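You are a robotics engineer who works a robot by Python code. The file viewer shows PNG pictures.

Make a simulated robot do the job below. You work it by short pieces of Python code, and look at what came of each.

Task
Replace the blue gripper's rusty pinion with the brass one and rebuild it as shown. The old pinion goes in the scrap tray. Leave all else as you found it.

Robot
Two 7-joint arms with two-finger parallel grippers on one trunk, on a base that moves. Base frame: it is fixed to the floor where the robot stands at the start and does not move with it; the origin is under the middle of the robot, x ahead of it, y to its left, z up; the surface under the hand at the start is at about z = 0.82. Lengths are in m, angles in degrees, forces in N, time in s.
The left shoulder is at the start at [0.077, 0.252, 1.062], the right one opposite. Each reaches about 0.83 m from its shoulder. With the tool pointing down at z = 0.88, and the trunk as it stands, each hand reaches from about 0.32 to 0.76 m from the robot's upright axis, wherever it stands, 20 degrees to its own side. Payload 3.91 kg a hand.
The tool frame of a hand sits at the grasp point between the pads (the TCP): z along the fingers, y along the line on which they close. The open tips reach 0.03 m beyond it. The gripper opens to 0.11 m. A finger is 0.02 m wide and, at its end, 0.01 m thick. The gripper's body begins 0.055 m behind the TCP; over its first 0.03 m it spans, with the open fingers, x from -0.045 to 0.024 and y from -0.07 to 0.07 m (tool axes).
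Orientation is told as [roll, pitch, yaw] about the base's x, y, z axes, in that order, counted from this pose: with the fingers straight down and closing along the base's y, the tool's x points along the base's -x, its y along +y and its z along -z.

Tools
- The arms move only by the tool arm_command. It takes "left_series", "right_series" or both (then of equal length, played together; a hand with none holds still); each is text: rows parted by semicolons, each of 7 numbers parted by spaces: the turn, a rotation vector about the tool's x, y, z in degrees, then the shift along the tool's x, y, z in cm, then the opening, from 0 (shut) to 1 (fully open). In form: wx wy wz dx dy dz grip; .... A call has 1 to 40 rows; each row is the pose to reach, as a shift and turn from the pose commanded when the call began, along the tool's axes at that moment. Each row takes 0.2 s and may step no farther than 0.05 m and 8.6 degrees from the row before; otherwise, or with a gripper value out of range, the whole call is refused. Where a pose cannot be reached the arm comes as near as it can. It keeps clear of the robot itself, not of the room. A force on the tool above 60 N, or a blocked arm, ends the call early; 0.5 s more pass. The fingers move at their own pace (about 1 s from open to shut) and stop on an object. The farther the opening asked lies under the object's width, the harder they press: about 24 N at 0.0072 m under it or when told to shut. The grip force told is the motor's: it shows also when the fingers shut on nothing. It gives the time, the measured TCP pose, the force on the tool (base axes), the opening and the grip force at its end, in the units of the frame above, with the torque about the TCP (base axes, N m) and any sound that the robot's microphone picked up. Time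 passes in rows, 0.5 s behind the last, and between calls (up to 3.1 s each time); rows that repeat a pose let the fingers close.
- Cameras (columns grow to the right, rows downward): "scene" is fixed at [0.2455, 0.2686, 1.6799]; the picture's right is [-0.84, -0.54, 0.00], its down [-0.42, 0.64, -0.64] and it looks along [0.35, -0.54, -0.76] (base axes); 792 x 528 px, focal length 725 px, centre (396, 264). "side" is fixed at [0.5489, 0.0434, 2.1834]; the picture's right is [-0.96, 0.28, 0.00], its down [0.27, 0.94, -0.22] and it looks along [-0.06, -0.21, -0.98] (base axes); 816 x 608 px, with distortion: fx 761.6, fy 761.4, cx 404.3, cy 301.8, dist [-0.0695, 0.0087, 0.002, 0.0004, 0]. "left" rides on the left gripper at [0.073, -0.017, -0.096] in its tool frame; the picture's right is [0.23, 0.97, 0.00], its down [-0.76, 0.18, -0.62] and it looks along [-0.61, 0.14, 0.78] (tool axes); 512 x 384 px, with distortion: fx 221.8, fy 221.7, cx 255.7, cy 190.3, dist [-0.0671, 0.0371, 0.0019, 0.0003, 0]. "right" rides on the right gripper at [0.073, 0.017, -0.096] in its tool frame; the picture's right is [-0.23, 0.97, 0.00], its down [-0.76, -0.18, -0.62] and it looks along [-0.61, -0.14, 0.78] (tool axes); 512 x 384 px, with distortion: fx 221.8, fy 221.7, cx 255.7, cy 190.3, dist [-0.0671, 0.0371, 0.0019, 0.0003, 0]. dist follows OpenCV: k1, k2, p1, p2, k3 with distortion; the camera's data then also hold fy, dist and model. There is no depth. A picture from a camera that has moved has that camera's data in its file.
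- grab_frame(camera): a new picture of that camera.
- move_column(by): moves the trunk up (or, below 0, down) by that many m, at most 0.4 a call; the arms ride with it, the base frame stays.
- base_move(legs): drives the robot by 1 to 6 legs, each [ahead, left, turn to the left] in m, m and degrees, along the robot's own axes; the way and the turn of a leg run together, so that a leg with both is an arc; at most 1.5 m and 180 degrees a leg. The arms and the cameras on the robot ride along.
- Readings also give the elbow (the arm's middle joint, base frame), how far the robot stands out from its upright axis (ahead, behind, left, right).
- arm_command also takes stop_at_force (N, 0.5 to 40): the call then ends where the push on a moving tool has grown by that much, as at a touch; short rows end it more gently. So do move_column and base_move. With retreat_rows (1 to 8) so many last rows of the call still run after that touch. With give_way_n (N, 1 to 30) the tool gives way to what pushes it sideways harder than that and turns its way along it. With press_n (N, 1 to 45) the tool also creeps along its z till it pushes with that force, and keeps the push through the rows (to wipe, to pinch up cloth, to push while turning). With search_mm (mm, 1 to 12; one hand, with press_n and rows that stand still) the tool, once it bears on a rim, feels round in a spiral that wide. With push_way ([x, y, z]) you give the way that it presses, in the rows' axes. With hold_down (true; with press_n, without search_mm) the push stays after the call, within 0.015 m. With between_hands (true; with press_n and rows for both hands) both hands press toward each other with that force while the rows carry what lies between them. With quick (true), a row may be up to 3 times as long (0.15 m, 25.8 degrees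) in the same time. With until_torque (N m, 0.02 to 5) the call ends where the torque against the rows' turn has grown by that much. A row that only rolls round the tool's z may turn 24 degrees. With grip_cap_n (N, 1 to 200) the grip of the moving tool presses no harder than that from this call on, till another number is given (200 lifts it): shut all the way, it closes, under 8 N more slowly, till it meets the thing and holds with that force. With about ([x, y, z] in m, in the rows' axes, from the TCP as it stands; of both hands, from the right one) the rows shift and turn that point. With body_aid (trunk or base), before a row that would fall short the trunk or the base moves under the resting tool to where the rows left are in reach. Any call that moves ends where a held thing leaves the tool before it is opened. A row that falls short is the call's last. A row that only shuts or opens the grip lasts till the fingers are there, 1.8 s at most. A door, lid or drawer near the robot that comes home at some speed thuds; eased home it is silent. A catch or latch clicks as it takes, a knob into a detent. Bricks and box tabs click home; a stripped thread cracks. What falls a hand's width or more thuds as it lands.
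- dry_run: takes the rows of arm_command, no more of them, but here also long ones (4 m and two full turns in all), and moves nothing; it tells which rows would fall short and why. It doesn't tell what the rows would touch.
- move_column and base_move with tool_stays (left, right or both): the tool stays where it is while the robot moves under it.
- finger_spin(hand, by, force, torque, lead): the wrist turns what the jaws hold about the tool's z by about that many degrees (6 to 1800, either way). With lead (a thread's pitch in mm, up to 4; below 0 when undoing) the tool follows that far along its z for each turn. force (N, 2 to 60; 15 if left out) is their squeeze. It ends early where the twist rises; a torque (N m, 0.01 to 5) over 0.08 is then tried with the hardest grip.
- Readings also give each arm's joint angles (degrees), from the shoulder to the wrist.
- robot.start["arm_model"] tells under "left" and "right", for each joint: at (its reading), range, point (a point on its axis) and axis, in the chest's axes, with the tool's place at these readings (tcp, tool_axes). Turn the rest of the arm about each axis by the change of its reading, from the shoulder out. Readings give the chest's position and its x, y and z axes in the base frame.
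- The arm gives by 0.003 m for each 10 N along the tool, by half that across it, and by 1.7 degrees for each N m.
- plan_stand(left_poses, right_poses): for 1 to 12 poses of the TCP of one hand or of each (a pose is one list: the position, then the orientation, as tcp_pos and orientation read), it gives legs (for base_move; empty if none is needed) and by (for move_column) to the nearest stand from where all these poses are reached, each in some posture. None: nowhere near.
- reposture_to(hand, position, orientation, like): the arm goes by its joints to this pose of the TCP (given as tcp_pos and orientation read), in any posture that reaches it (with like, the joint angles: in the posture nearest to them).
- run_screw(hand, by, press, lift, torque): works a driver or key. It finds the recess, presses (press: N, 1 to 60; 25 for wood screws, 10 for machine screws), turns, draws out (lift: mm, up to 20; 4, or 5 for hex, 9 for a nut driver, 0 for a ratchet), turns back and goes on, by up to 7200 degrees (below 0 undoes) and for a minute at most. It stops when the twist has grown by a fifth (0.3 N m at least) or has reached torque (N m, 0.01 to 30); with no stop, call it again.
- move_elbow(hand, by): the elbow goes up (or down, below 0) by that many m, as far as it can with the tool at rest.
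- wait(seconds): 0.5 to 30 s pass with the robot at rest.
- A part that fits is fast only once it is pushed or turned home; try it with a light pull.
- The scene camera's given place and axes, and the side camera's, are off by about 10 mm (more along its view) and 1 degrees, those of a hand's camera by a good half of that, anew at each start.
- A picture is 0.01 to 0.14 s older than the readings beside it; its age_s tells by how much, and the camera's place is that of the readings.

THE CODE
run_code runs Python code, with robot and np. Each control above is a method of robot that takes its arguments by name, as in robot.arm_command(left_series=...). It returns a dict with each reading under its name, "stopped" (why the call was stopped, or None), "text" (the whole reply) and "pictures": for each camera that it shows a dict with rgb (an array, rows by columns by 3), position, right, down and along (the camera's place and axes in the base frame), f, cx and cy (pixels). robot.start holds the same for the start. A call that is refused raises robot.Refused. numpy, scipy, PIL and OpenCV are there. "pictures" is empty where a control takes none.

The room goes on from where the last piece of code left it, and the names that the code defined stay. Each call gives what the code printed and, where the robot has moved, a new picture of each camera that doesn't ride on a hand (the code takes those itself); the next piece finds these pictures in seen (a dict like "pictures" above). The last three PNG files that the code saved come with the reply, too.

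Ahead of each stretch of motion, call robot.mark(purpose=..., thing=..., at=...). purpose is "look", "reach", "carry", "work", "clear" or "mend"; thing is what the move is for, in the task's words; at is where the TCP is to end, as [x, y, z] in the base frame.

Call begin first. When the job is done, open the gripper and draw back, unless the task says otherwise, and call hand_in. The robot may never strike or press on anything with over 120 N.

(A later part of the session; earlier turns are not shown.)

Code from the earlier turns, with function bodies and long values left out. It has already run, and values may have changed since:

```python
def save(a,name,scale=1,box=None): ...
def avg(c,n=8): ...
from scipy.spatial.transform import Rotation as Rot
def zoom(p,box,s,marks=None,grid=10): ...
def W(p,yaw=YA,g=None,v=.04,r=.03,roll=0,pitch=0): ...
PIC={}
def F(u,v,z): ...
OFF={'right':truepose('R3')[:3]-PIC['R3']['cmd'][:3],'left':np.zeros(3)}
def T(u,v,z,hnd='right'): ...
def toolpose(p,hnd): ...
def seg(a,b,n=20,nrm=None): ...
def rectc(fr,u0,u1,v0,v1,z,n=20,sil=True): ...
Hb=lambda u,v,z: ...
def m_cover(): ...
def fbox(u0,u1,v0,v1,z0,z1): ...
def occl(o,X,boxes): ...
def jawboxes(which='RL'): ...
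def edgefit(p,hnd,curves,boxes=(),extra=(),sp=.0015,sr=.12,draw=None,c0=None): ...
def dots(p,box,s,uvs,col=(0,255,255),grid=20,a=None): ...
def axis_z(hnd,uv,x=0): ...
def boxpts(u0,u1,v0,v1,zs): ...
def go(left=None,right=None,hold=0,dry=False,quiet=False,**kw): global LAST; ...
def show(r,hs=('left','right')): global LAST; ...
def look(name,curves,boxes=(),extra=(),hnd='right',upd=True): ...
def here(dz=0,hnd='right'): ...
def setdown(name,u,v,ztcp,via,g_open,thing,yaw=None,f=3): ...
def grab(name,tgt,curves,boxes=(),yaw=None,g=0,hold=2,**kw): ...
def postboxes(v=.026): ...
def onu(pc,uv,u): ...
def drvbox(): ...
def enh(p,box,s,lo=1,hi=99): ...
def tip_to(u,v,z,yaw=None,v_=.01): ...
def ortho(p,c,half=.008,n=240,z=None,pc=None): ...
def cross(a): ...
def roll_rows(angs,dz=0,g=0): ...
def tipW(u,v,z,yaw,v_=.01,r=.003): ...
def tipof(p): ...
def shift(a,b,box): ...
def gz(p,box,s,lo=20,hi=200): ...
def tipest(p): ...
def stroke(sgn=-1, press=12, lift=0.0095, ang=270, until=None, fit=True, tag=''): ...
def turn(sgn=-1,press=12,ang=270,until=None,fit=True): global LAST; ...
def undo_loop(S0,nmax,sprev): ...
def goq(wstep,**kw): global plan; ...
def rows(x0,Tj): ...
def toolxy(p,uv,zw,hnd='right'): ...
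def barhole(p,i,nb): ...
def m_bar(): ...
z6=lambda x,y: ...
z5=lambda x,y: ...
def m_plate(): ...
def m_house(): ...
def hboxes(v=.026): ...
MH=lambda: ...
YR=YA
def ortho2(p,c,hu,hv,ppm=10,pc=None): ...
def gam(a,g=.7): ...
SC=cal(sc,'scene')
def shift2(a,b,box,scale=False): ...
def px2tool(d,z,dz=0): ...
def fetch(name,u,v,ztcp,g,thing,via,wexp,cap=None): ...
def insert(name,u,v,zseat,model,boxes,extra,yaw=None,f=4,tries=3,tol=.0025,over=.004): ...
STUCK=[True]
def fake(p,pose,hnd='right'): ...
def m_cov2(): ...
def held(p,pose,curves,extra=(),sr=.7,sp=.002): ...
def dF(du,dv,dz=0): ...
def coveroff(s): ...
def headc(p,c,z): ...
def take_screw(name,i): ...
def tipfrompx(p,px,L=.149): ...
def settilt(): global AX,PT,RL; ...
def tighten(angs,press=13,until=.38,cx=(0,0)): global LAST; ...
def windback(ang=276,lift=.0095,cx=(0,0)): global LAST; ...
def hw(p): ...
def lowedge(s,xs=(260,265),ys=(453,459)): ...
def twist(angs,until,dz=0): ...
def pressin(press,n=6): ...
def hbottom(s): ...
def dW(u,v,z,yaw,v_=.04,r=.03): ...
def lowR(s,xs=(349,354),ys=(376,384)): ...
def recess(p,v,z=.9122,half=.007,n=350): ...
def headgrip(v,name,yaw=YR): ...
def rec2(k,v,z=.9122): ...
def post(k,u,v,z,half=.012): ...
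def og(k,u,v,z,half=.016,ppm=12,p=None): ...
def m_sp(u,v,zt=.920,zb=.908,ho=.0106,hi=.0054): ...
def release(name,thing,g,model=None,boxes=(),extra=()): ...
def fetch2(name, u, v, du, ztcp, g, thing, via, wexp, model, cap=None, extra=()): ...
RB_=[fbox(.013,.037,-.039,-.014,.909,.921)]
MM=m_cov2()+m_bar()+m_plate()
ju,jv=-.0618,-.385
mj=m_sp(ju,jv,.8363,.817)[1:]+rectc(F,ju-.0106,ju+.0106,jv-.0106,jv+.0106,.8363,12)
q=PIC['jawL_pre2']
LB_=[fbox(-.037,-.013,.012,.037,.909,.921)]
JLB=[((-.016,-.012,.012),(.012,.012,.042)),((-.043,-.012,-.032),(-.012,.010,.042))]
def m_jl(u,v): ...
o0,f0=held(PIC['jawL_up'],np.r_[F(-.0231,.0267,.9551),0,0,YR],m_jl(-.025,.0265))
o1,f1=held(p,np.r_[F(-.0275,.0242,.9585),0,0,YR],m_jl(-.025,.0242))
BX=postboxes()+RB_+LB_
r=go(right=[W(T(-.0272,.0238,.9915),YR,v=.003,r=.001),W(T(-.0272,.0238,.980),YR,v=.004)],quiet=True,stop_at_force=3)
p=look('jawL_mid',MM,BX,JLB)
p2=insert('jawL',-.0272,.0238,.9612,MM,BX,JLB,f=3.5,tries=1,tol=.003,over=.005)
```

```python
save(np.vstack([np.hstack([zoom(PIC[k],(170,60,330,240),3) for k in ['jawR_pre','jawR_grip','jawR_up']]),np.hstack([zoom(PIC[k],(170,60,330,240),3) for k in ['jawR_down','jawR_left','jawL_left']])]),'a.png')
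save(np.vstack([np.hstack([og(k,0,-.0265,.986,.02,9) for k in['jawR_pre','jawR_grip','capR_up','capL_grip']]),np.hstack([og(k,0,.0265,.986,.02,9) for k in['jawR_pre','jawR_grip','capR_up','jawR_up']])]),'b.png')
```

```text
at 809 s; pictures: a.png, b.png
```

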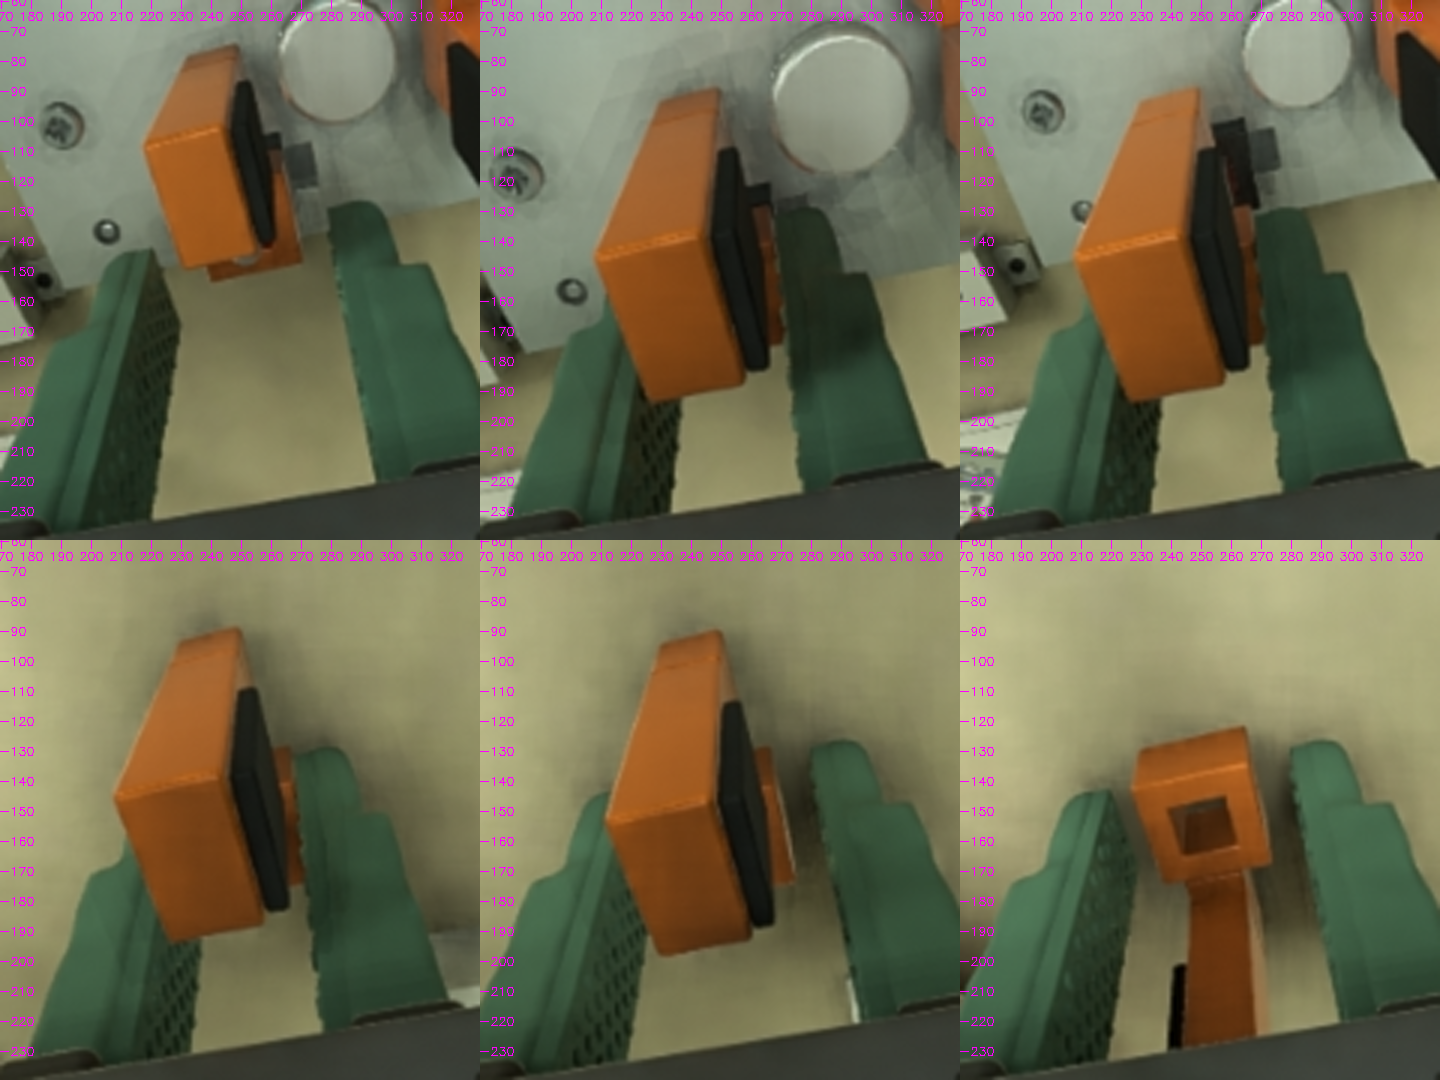

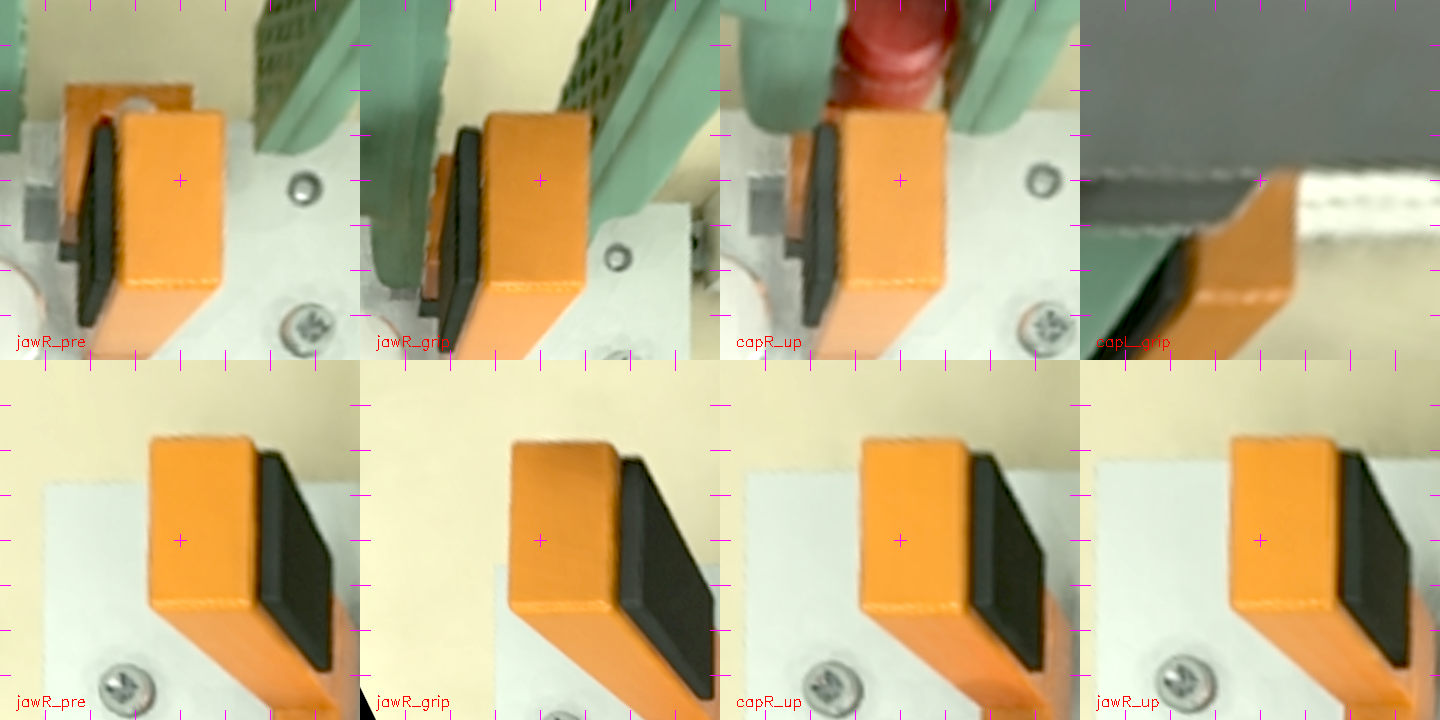

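```python
def m_jr(u,v,z0,lean=0):
    R_=Rot.from_euler('y',lean,degrees=True).as_matrix()
    def G(a,b,c):
        d=R_@[a,b,c];return F(u+d[0],v+d[1],z0+d[2])
    un,uf,hw,H=-.0345,-.0155,.0057,.066
    return [seg(G(un,-hw,0),G(un,hw,0),10,None),seg(G(un,-hw,.002),G(un,-hw,H-.002),24,None),seg(G(un,hw,.002),G(un,hw,.02),6,None),
            seg(G(un+.001,-hw,H),G(uf-.001,-hw,H),14,None),seg(G(uf,-hw+.001,H),G(uf,hw-.001,H),10,None),seg(G(un+.001,hw,H),G(uf-.001,hw,H),14,None),
            seg(G(-.0106,.0085,0),G(-.0106,.0102,0),3,None)]
o,fa=held(PIC['jawR_left'],np.r_[F(.015,-.33,.852),0,0,YR],m_jr(.0155,-.33,.817),sr=.12)
o,fb=held(PIC['jawR_up'],np.r_[F(.0247,-.0272,.9549),0,0,YR],m_jr(.025,-.027,.920,-1.8),sr=.7)
o,fc=held(PIC['jawR_up'],np.r_[F(.0247,-.0272,.9549),0,0,YR],m_jr(.025,-.027,.920,-1.8),sr=.12)
save(np.hstack([dots(f_,(195,75,285,205),6,f_['marks']) for f_ in(fa,fb,fc)]),'a.png')
```

```text
fit n=79 med 0.39 px sd [0.2 0.4 0.6]  uvz [ 0.015  -0.3316  0.8507] ang [  0.09   0.49 -10.17]  true-cmd [-0.3 -1.6 -1.3]  rd-cmd [0. 0. 0.]
fit n=77 med 0.21 px sd [0.4 0.3 0.5]  uvz [ 0.0252 -0.0284  0.9522] ang [-0.    0.81 -9.98]  true-cmd [ 0.3 -1.3 -2.7]  rd-cmd [0. 0. 0.]
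fit n=78 med 0.25 px sd [0.2 0.3 0.5]  uvz [ 0.0251 -0.0285  0.9524] ang [  0.06   0.68 -10.16]  true-cmd [ 0.2 -1.3 -2.5]  rd-cmd [0. 0. 0.]
at 809 s; pictures: a.png
```

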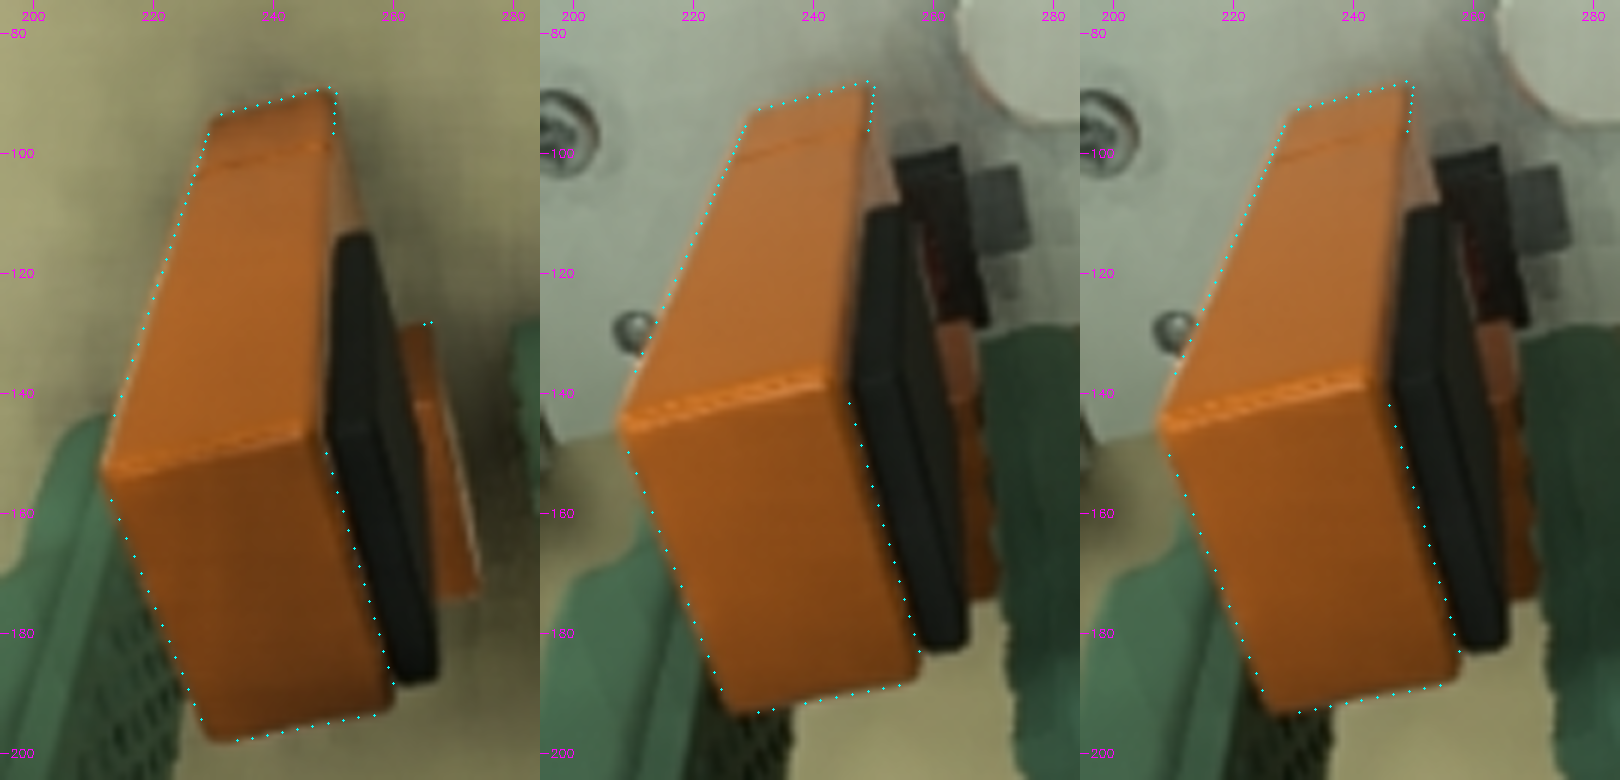

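```python
release('jawL','near orange jaw',.29)
OFF['right']=np.array([.001,-.0005,-.0012])
r=fetch2('jawR',.0155,-.33,.0012,.8545,.3,'far orange jaw',[W(T(-.0275,.0243,.992),YR,v=.015,r=.008),W(T(-.036,-.02,1.0),YR,v=.03,r=.02),W(T(-.01,-.2,.99),YR,r=.05)],.0213,m_jr(.0155,-.33+.0013,.8183))
q=PIC['jawR_pre2']
save(np.hstack([dots(q,(195,60,310,220),5,q['marks'])]+[zoom(PIC[k],(195,60,310,220),5) for k in['jawR_grip2','jawR_left']]),'a.png')
```

```text
fit n=78 med 0.21 px sd [0.2 0.3 0.6]  uvz [ 0.0189 -0.3308  0.8663] ang [  0.15   0.83 -10.37]  true-cmd [ 3.  -1.7 -1.4]  rd-cmd [ 1.5 -0.9  1.5]
correct by [-0.0021  0.0008] z fit-known -0.0002
t=815.2 right uvz [ 0.0152 -0.3294  0.8572] [ -0.2  -0.1 -10.4] F [-0.23, 0.11, 0.3] T [-0.02, 0.02, 0.0] w 0.0213 gf 23.4 rd-cmd [ 1.6 -0.8  1.5] margin 26
at 815 s; pictures: scene, side, a.png
```

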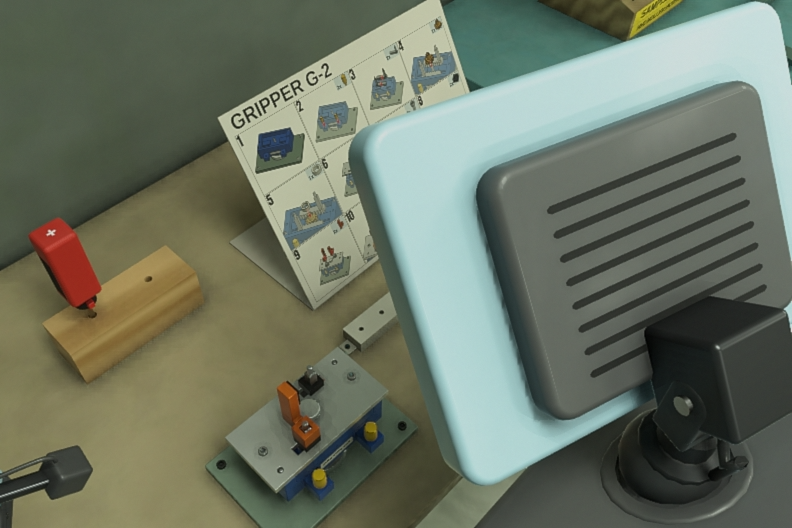

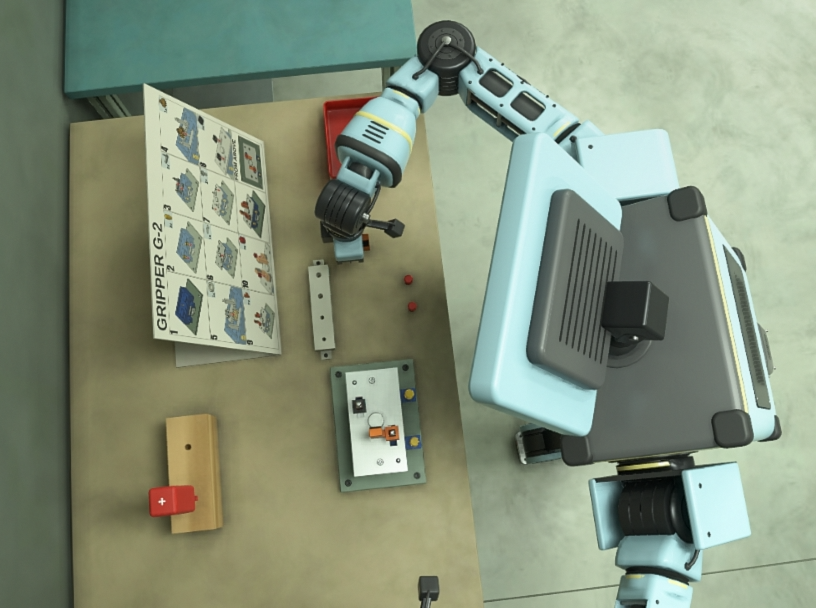

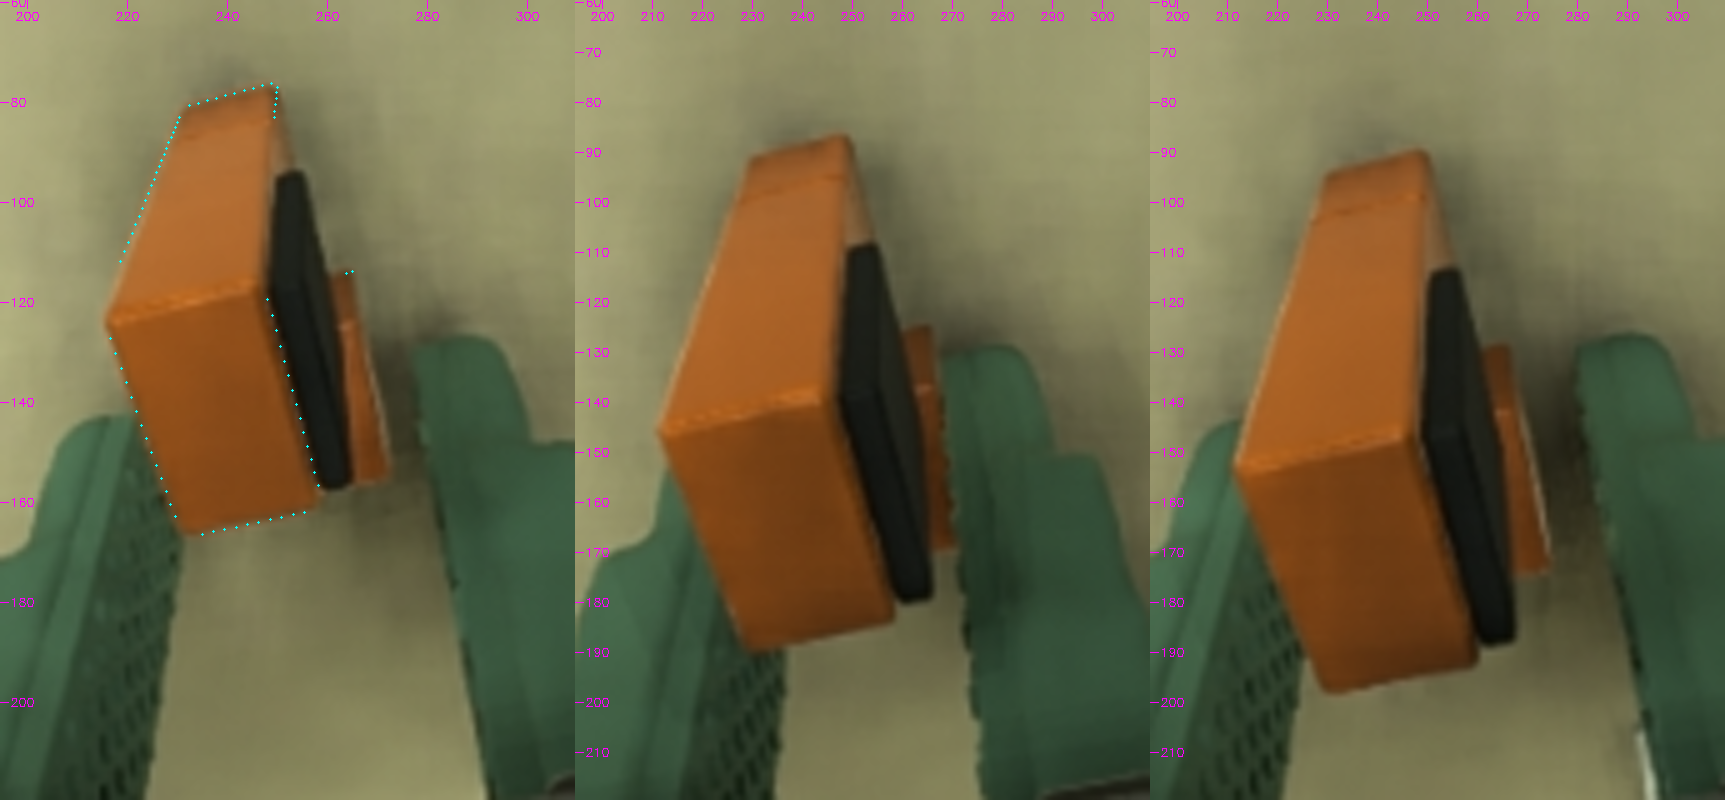

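```python
s47=avg('scene',12)
o=dict(s47,cal=SC)
im0=np.hstack([og('s47',.025,-.0255,.920,p=o),og('s47',.025,-.0255,.9474,p=o),og('s47',-.025,.024,.9393,p=o),og('s47',0,0,.9186,p=o)])
robot.mark(purpose='carry',thing='far orange jaw',at=F(.0255,-.0255,.9595).tolist())
r=go(right=[W(here(.09),YR,r=.05),W(T(.022,-.16,1.0),YR,r=.06),W(T(.0258,-.05,1.004),YR,v=.035,r=.015),W(T(.0258,-.0258,.994),YR,v=.012)])
JRB=[((-.012,-.012,.012),(.016,.012,.042)),((.012,-.008,-.032),(.040,.013,.042))]
p=look('jawR_up2',MM,postboxes()+RB_+LB_+jawboxes('L'),JRB)
o1,f1=held(p,np.r_[F(.0258,-.0258-.0012,.957),0,.7,YR],m_jr(.025,-.0258,.920))
save(np.hstack([dots(f1,(195,75,285,205),6,f1['marks']),zoom(PIC['jawR_up'],(195,75,285,205),6)]),'a.png')
save(np.vstack([im0,np.hstack([og('jawR_up2',.025,-.0258,.920),og('jawR_up',.025,-.027,.920),og('jawR_up2',-.025,.024,.9393),og('jawR_up2',-.025,.024,.9474)])]),'b.png')
```

```text
t=818.3 right uvz [ 0.0256 -0.0235  0.9956] [ -0.2  -0.1 -10.4] F [0.0, -0.8, 0.0] T [0.0, 0.0, -0.01] w 0.0213 gf 23.1 rd-cmd [1.3 1.8 0.4] margin 16
fit n=148 med 0.20 px sd [0.3 0.5 0.2]  uvz [ 0.027  -0.0246  0.9941] ang [ -0.11   0.05 -10.31]  true-cmd [ 2.4  0.5 -1.1]  rd-cmd [1.3 1.8 0.4]
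fit n=81 med 0.21 px sd [0.4 0.3 0.5]  uvz [ 0.0251 -0.0269  0.9581] ang [ -0.05   0.39 -10.  ]  true-cmd [-0.6  0.2  1.1]  rd-cmd [0. 0. 0.]
at 818 s; pictures: scene, side, a.png, b.png
```

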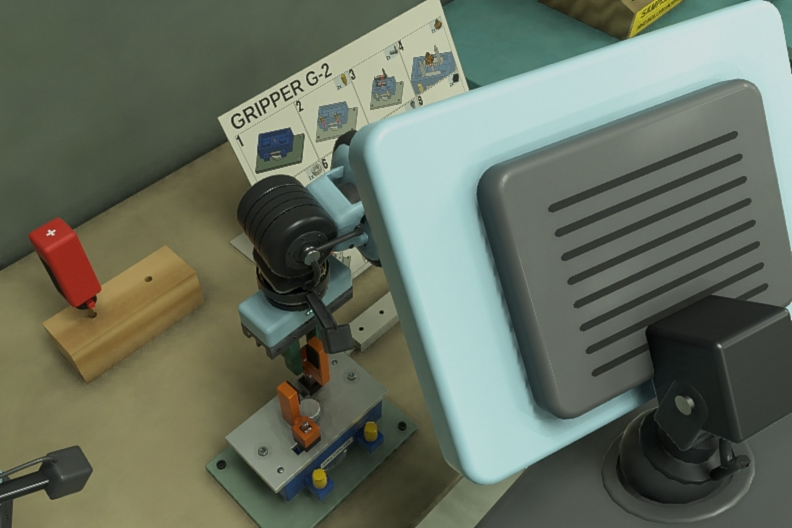

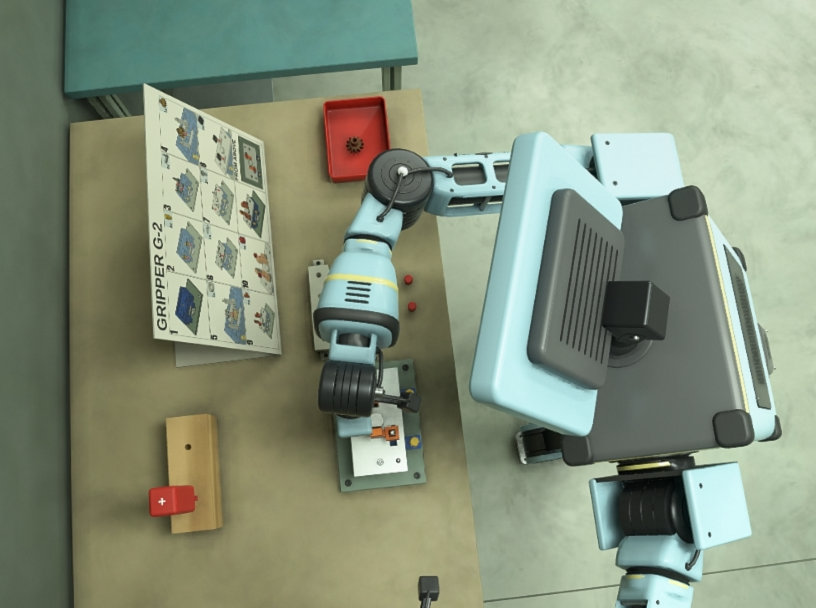

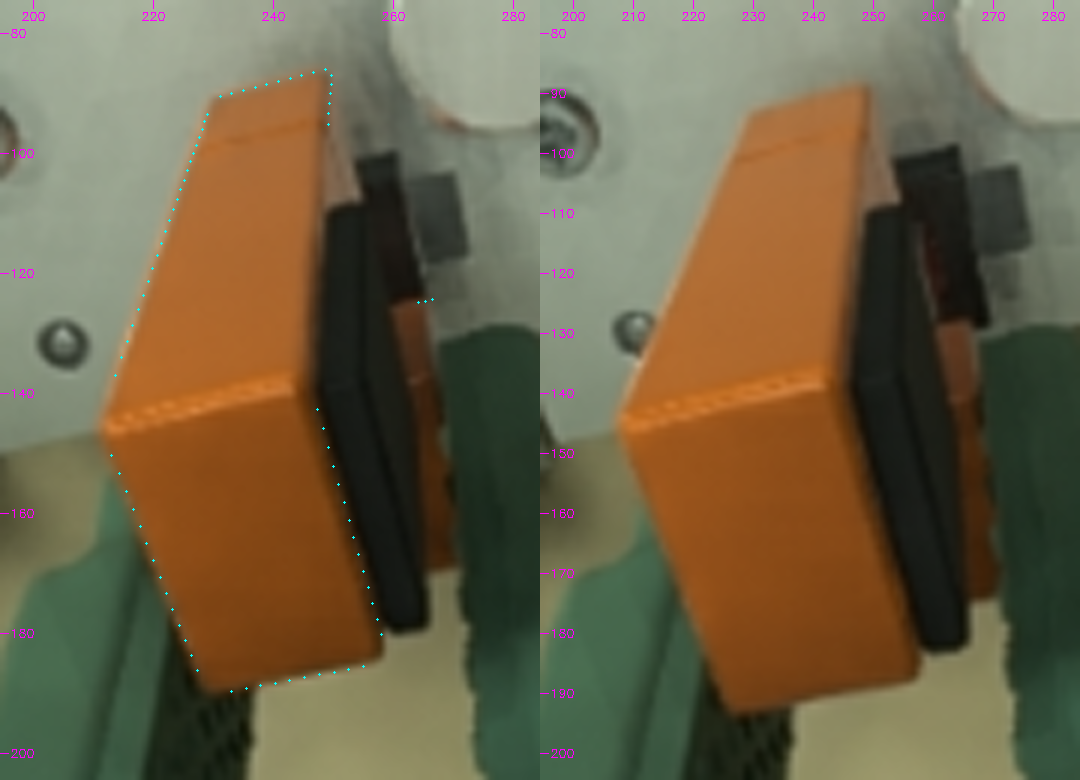

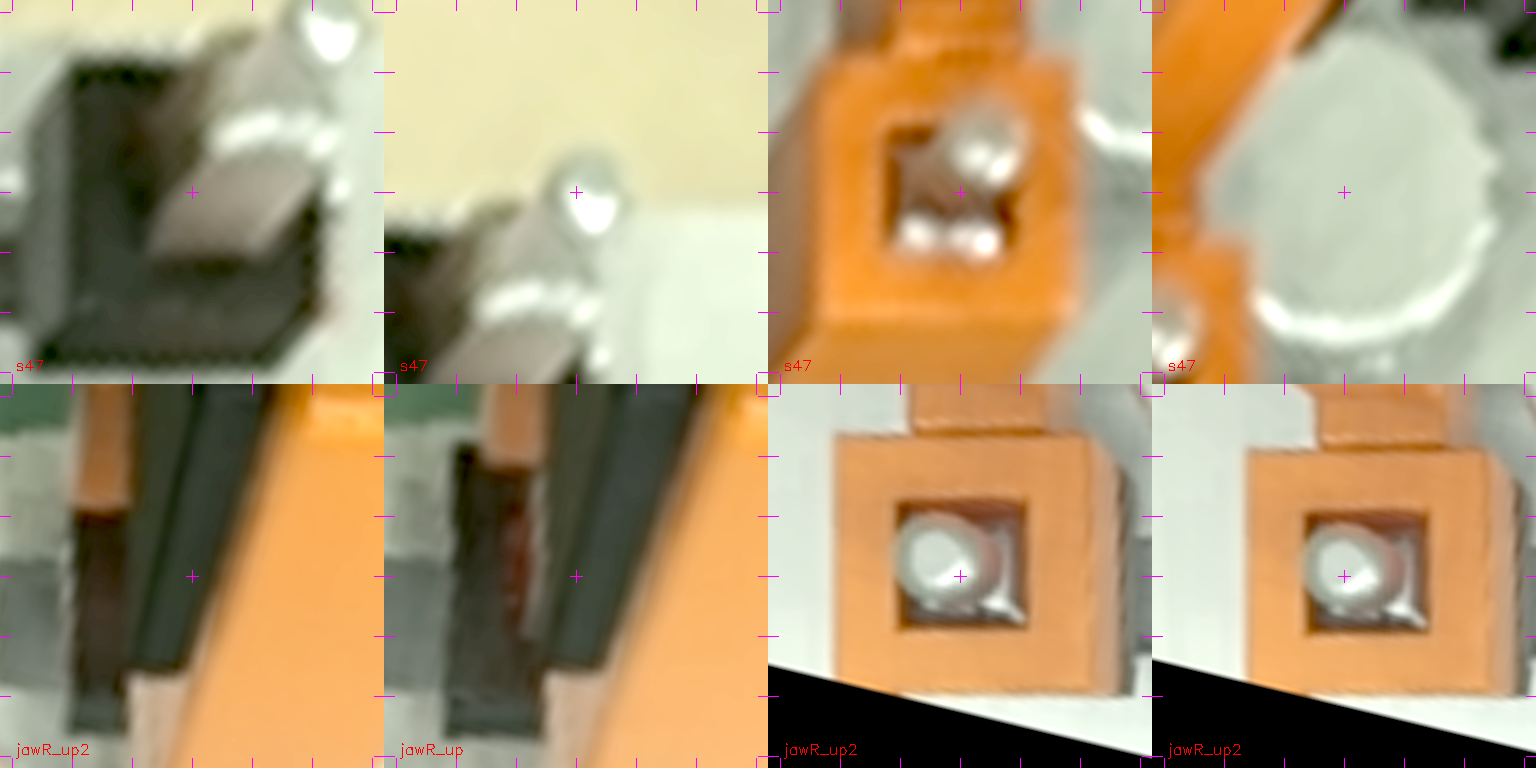

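```python
BX=postboxes()+RB_+LB_+jawboxes('L')
r=go(right=[W(T(.025,-.0264,.9905),YR,v=.003,r=.001),W(T(.025,-.0264,.980),YR,v=.004)],quiet=True,stop_at_force=3)
p=look('jawR_mid',MM,BX,JRB)
STUCK[0]=bool(r['stopped'])
p2=insert('jawR',.025,-.0264,.960,MM,BX,JRB,f=3.5,tries=1,tol=.003,over=.005)
print(STUCK)
save(np.hstack([zoom(x,(195,75,295,205),5) for x in(PIC['jawR_grip'],p,p2)]),'a.png')
```

```text
fit n=151 med 0.19 px sd [0.3 0.4 0.2]  uvz [ 0.0243 -0.0273  0.9803] ang [ -0.1   -0.   -10.31]  true-cmd [ 1.6 -0.3 -0.9]  rd-cmd [1.9 0.5 1. ]
t=823.2 right uvz [ 0.0237 -0.0266  0.962 ] [ -0.2  -0.1 -10.4] F [0.1, 0.3, 0.8] T [0.02, 0.02, -0.02] w 0.0213 gf 24.2 rd-cmd [ 0.2 -0.2  0. ] margin 20
   | stopped in row 14 (right hand): the force on the tool changed by as much as was asked; the commanded pose now lies on the row's line, as far along as the tool got
fit n=131 med 0.18 px sd [0.3 0.5 0.2]  uvz [ 0.0251 -0.0268  0.9599] ang [ -0.17   0.24 -10.19]  true-cmd [ 1.6 -0.7 -2.1]  rd-cmd [ 0.2 -0.2  0. ]
[np.False_]
at 823 s; pictures: scene, side, a.png
```

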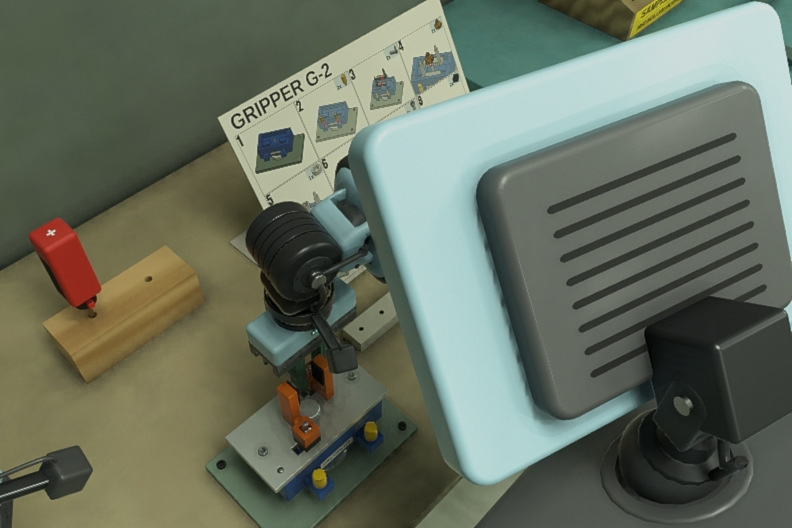

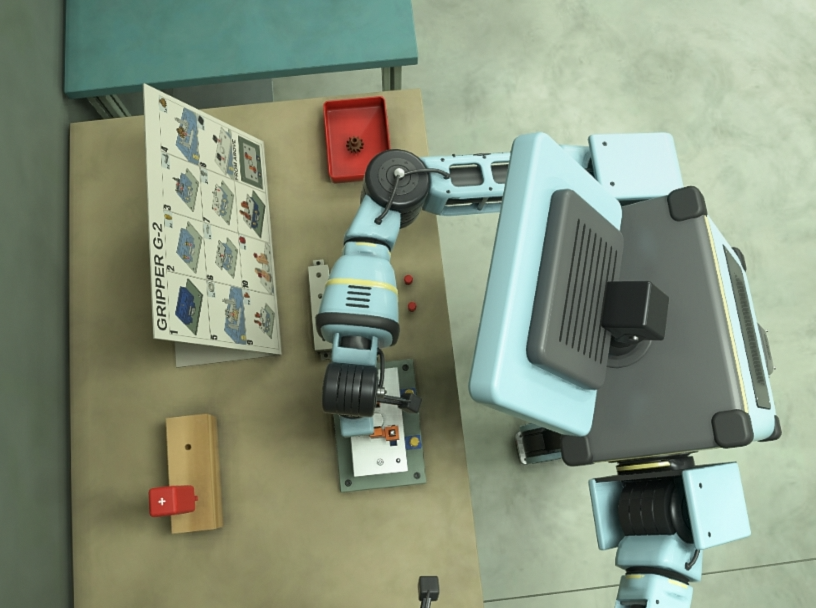

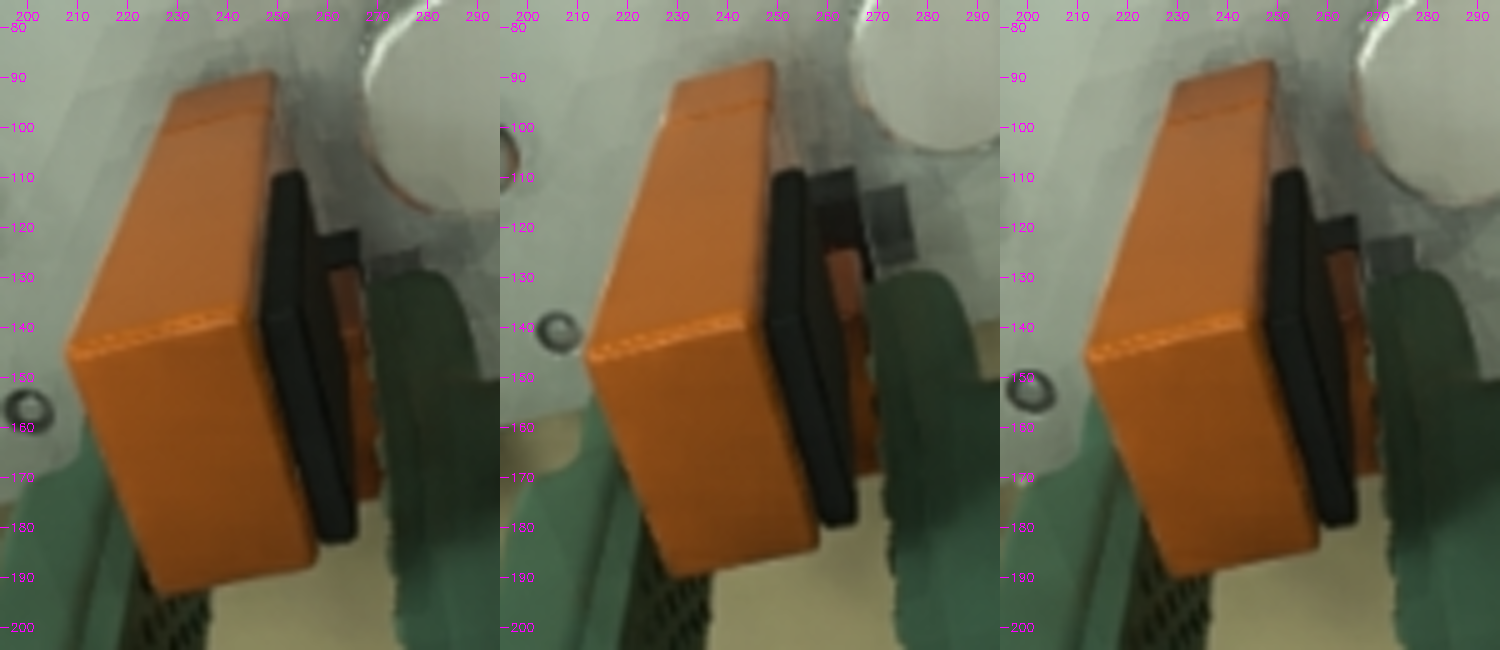

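```python
save(np.vstack([np.hstack([og(k,-.085,-.205,.8312,.012,14) for k in['spR_pre2','spR_at2','spL_pre2','capR_left']]),np.hstack([og(k,-.085,-.255,.8312,.012,14) for k in['spR_pre2','spL_pre2','spL_at2','capL_left']]),
  np.hstack([og(k,-.025,.0257,.9535,.012,14) for k in['capR_pre','capR_grip','capR_up','capL_grip']])]),'a.png')
save(np.vstack([np.hstack([zoom(PIC[k],(210,100,300,200),5) for k in ks_]) for ks_ in(['capL_grip','capL_up','capL_left'],['capR_grip','capR_up','capR_left'])]),'b.png')
```

```text
at 823 s; pictures: a.png, b.png
```

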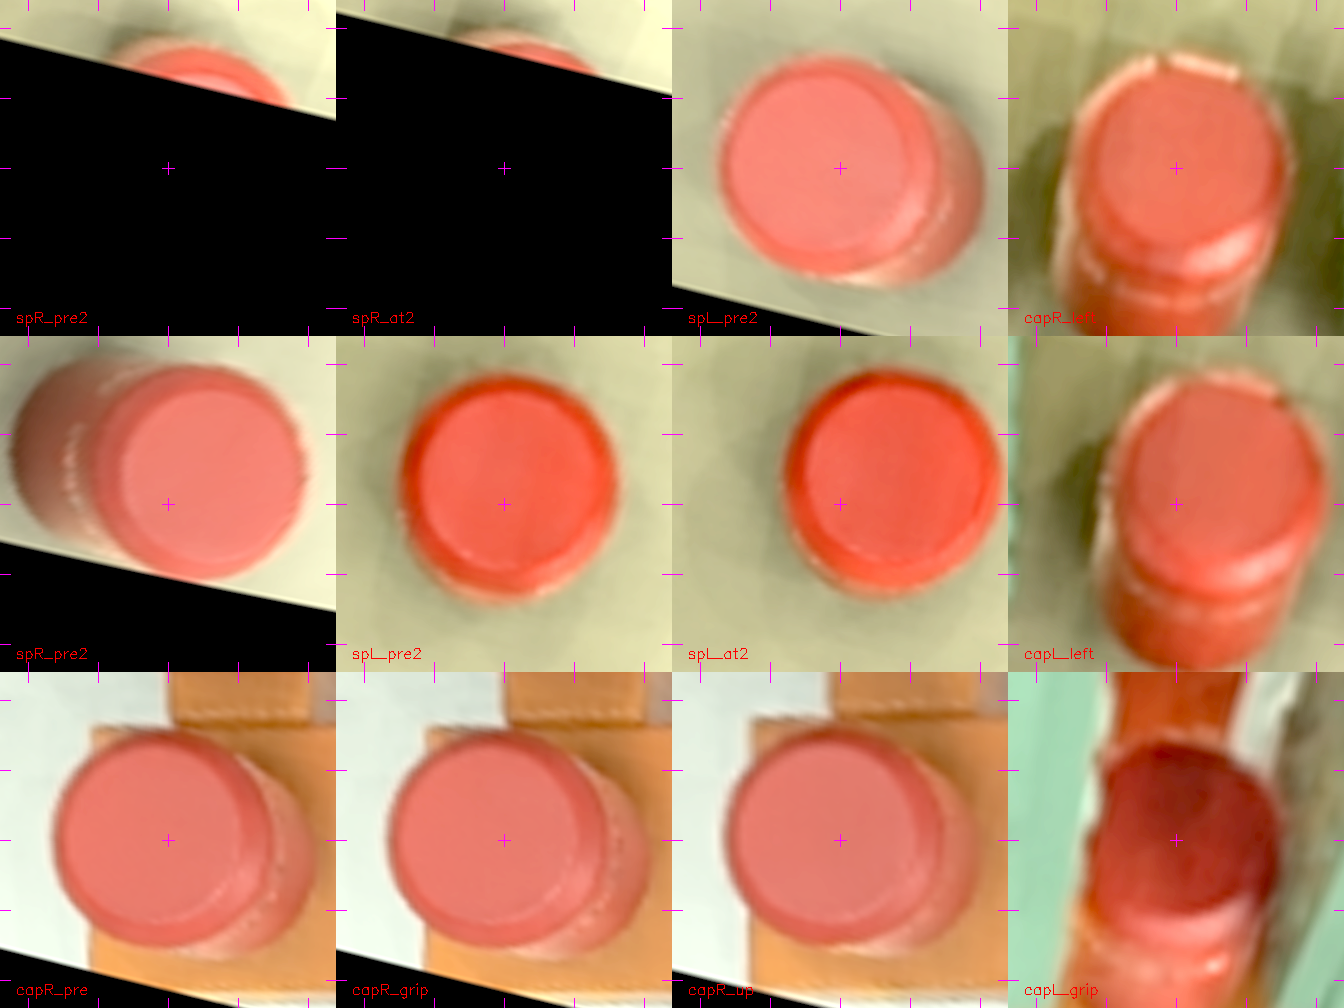

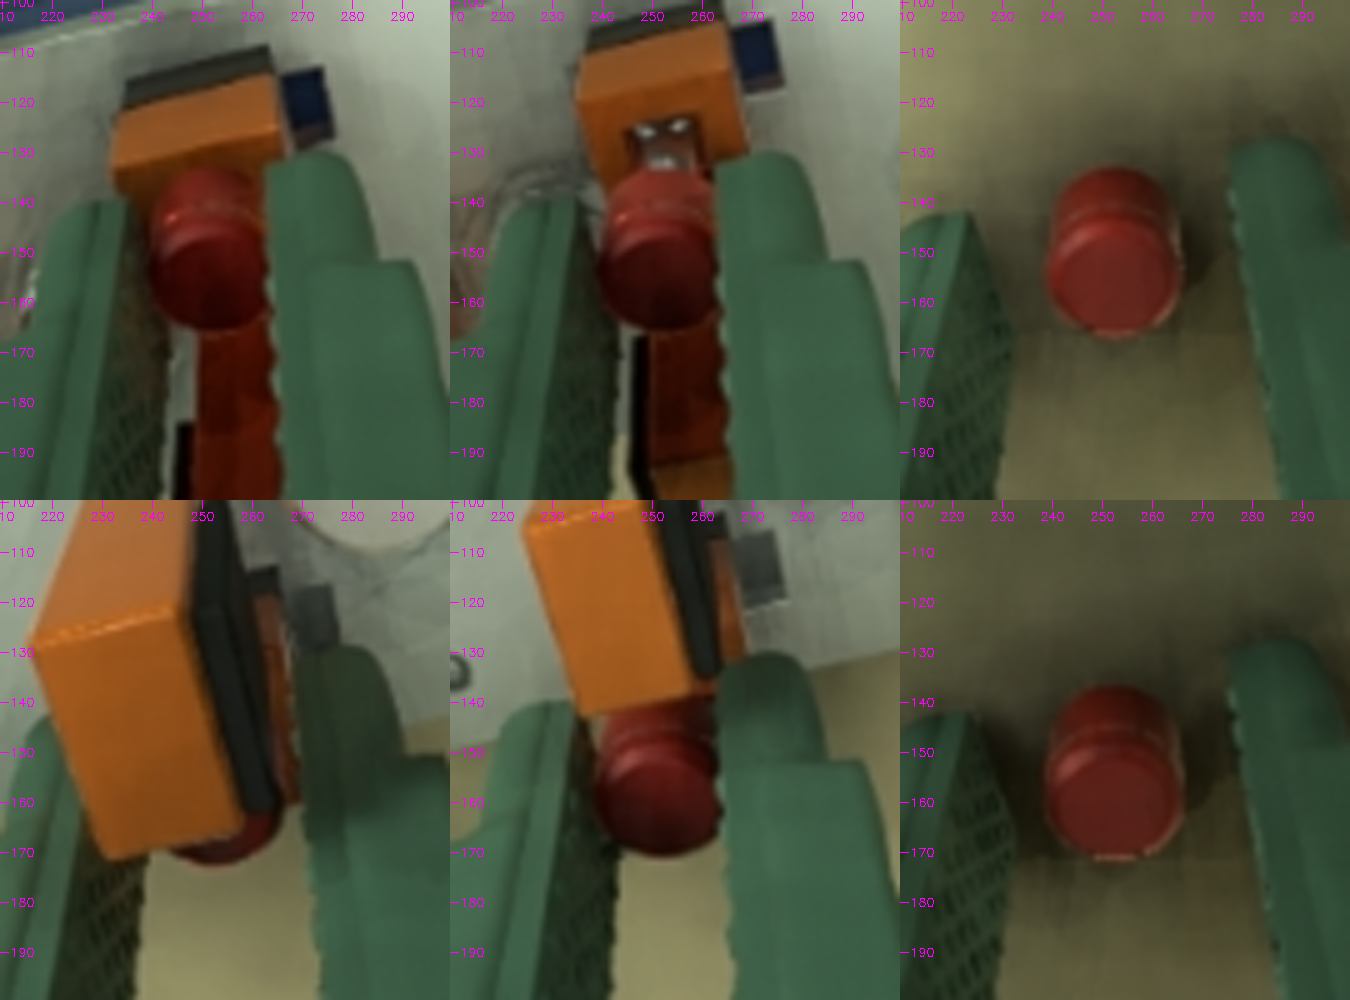

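```python
def m_cap(u,v,z0):
    def arc(r_,z,a0,a1,n):
        a=np.radians(np.linspace(a0,a1,n));X=np.array([F(u+r_*np.cos(t),v+r_*np.sin(t),z) for t in a])
        Tn=np.array([dF(-np.sin(t),np.cos(t)) for t in a]);return dict(X=X,T=Tn,N=None)
    return [arc(.0076,z0+.0128,-65,90,22),arc(.0076,z0+.0003,118,268,22)]
o0,f0=held(PIC['capL_up'],np.r_[F(-.0253,.0258,.9768),0,0,YR],m_cap(-.025,.0258,.9393),sr=.12)
release('jawR','far orange jaw',.29)
OFF['right']=np.array([.0012,-.0006,-.0008])
r=fetch2('capR',-.0846,-.2043,0,.8548,.25,'far red cap',[W(T(.0255,-.0268,.992),YR,v=.015,r=.008),W(T(.034,-.075,1.0),YR,v=.03,r=.02),W(T(-.03,-.16,.98),YR,r=.04)],.0151,m_cap(-.0846,-.2043,.817))
q=PIC['capR_pre2']
save(np.hstack([dots(f0,(215,105,290,185),6,f0['marks']),dots(q,(215,105,290,185),6,q['marks']),zoom(PIC['capR_grip2'],(215,105,290,185),6)]),'a.png')
```

```text
fit n=21 med 0.13 px sd [0.4 0.4 1.6]  uvz [-0.0238  0.026   0.9739] ang [  0.     0.   -10.19]  true-cmd [ 1.6 -0.  -2.9]  rd-cmd [0. 0. 0.]
fit n=44 med 0.10 px sd [0.3 0.4 1.2]  uvz [-0.0844 -0.2027  0.8625] ang [ -0.26  -0.16 -10.25]  true-cmd [ 1.6  0.9 -5.1]  rd-cmd [0.1 1.9 0.3]
correct by [ 0.002  -0.0016] z fit-known -0.0043
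t=828.8 right uvz [-0.0833 -0.206   0.8554] [ -0.3  -0.1 -10.4] F [-0.14, 0.03, -0.04] T [-0.01, 0.0, 0.0] w 0.0151 gf 23.9 rd-cmd [ 0.5 -0.7 -0.2] margin 16
at 829 s; pictures: scene, side, a.png
```

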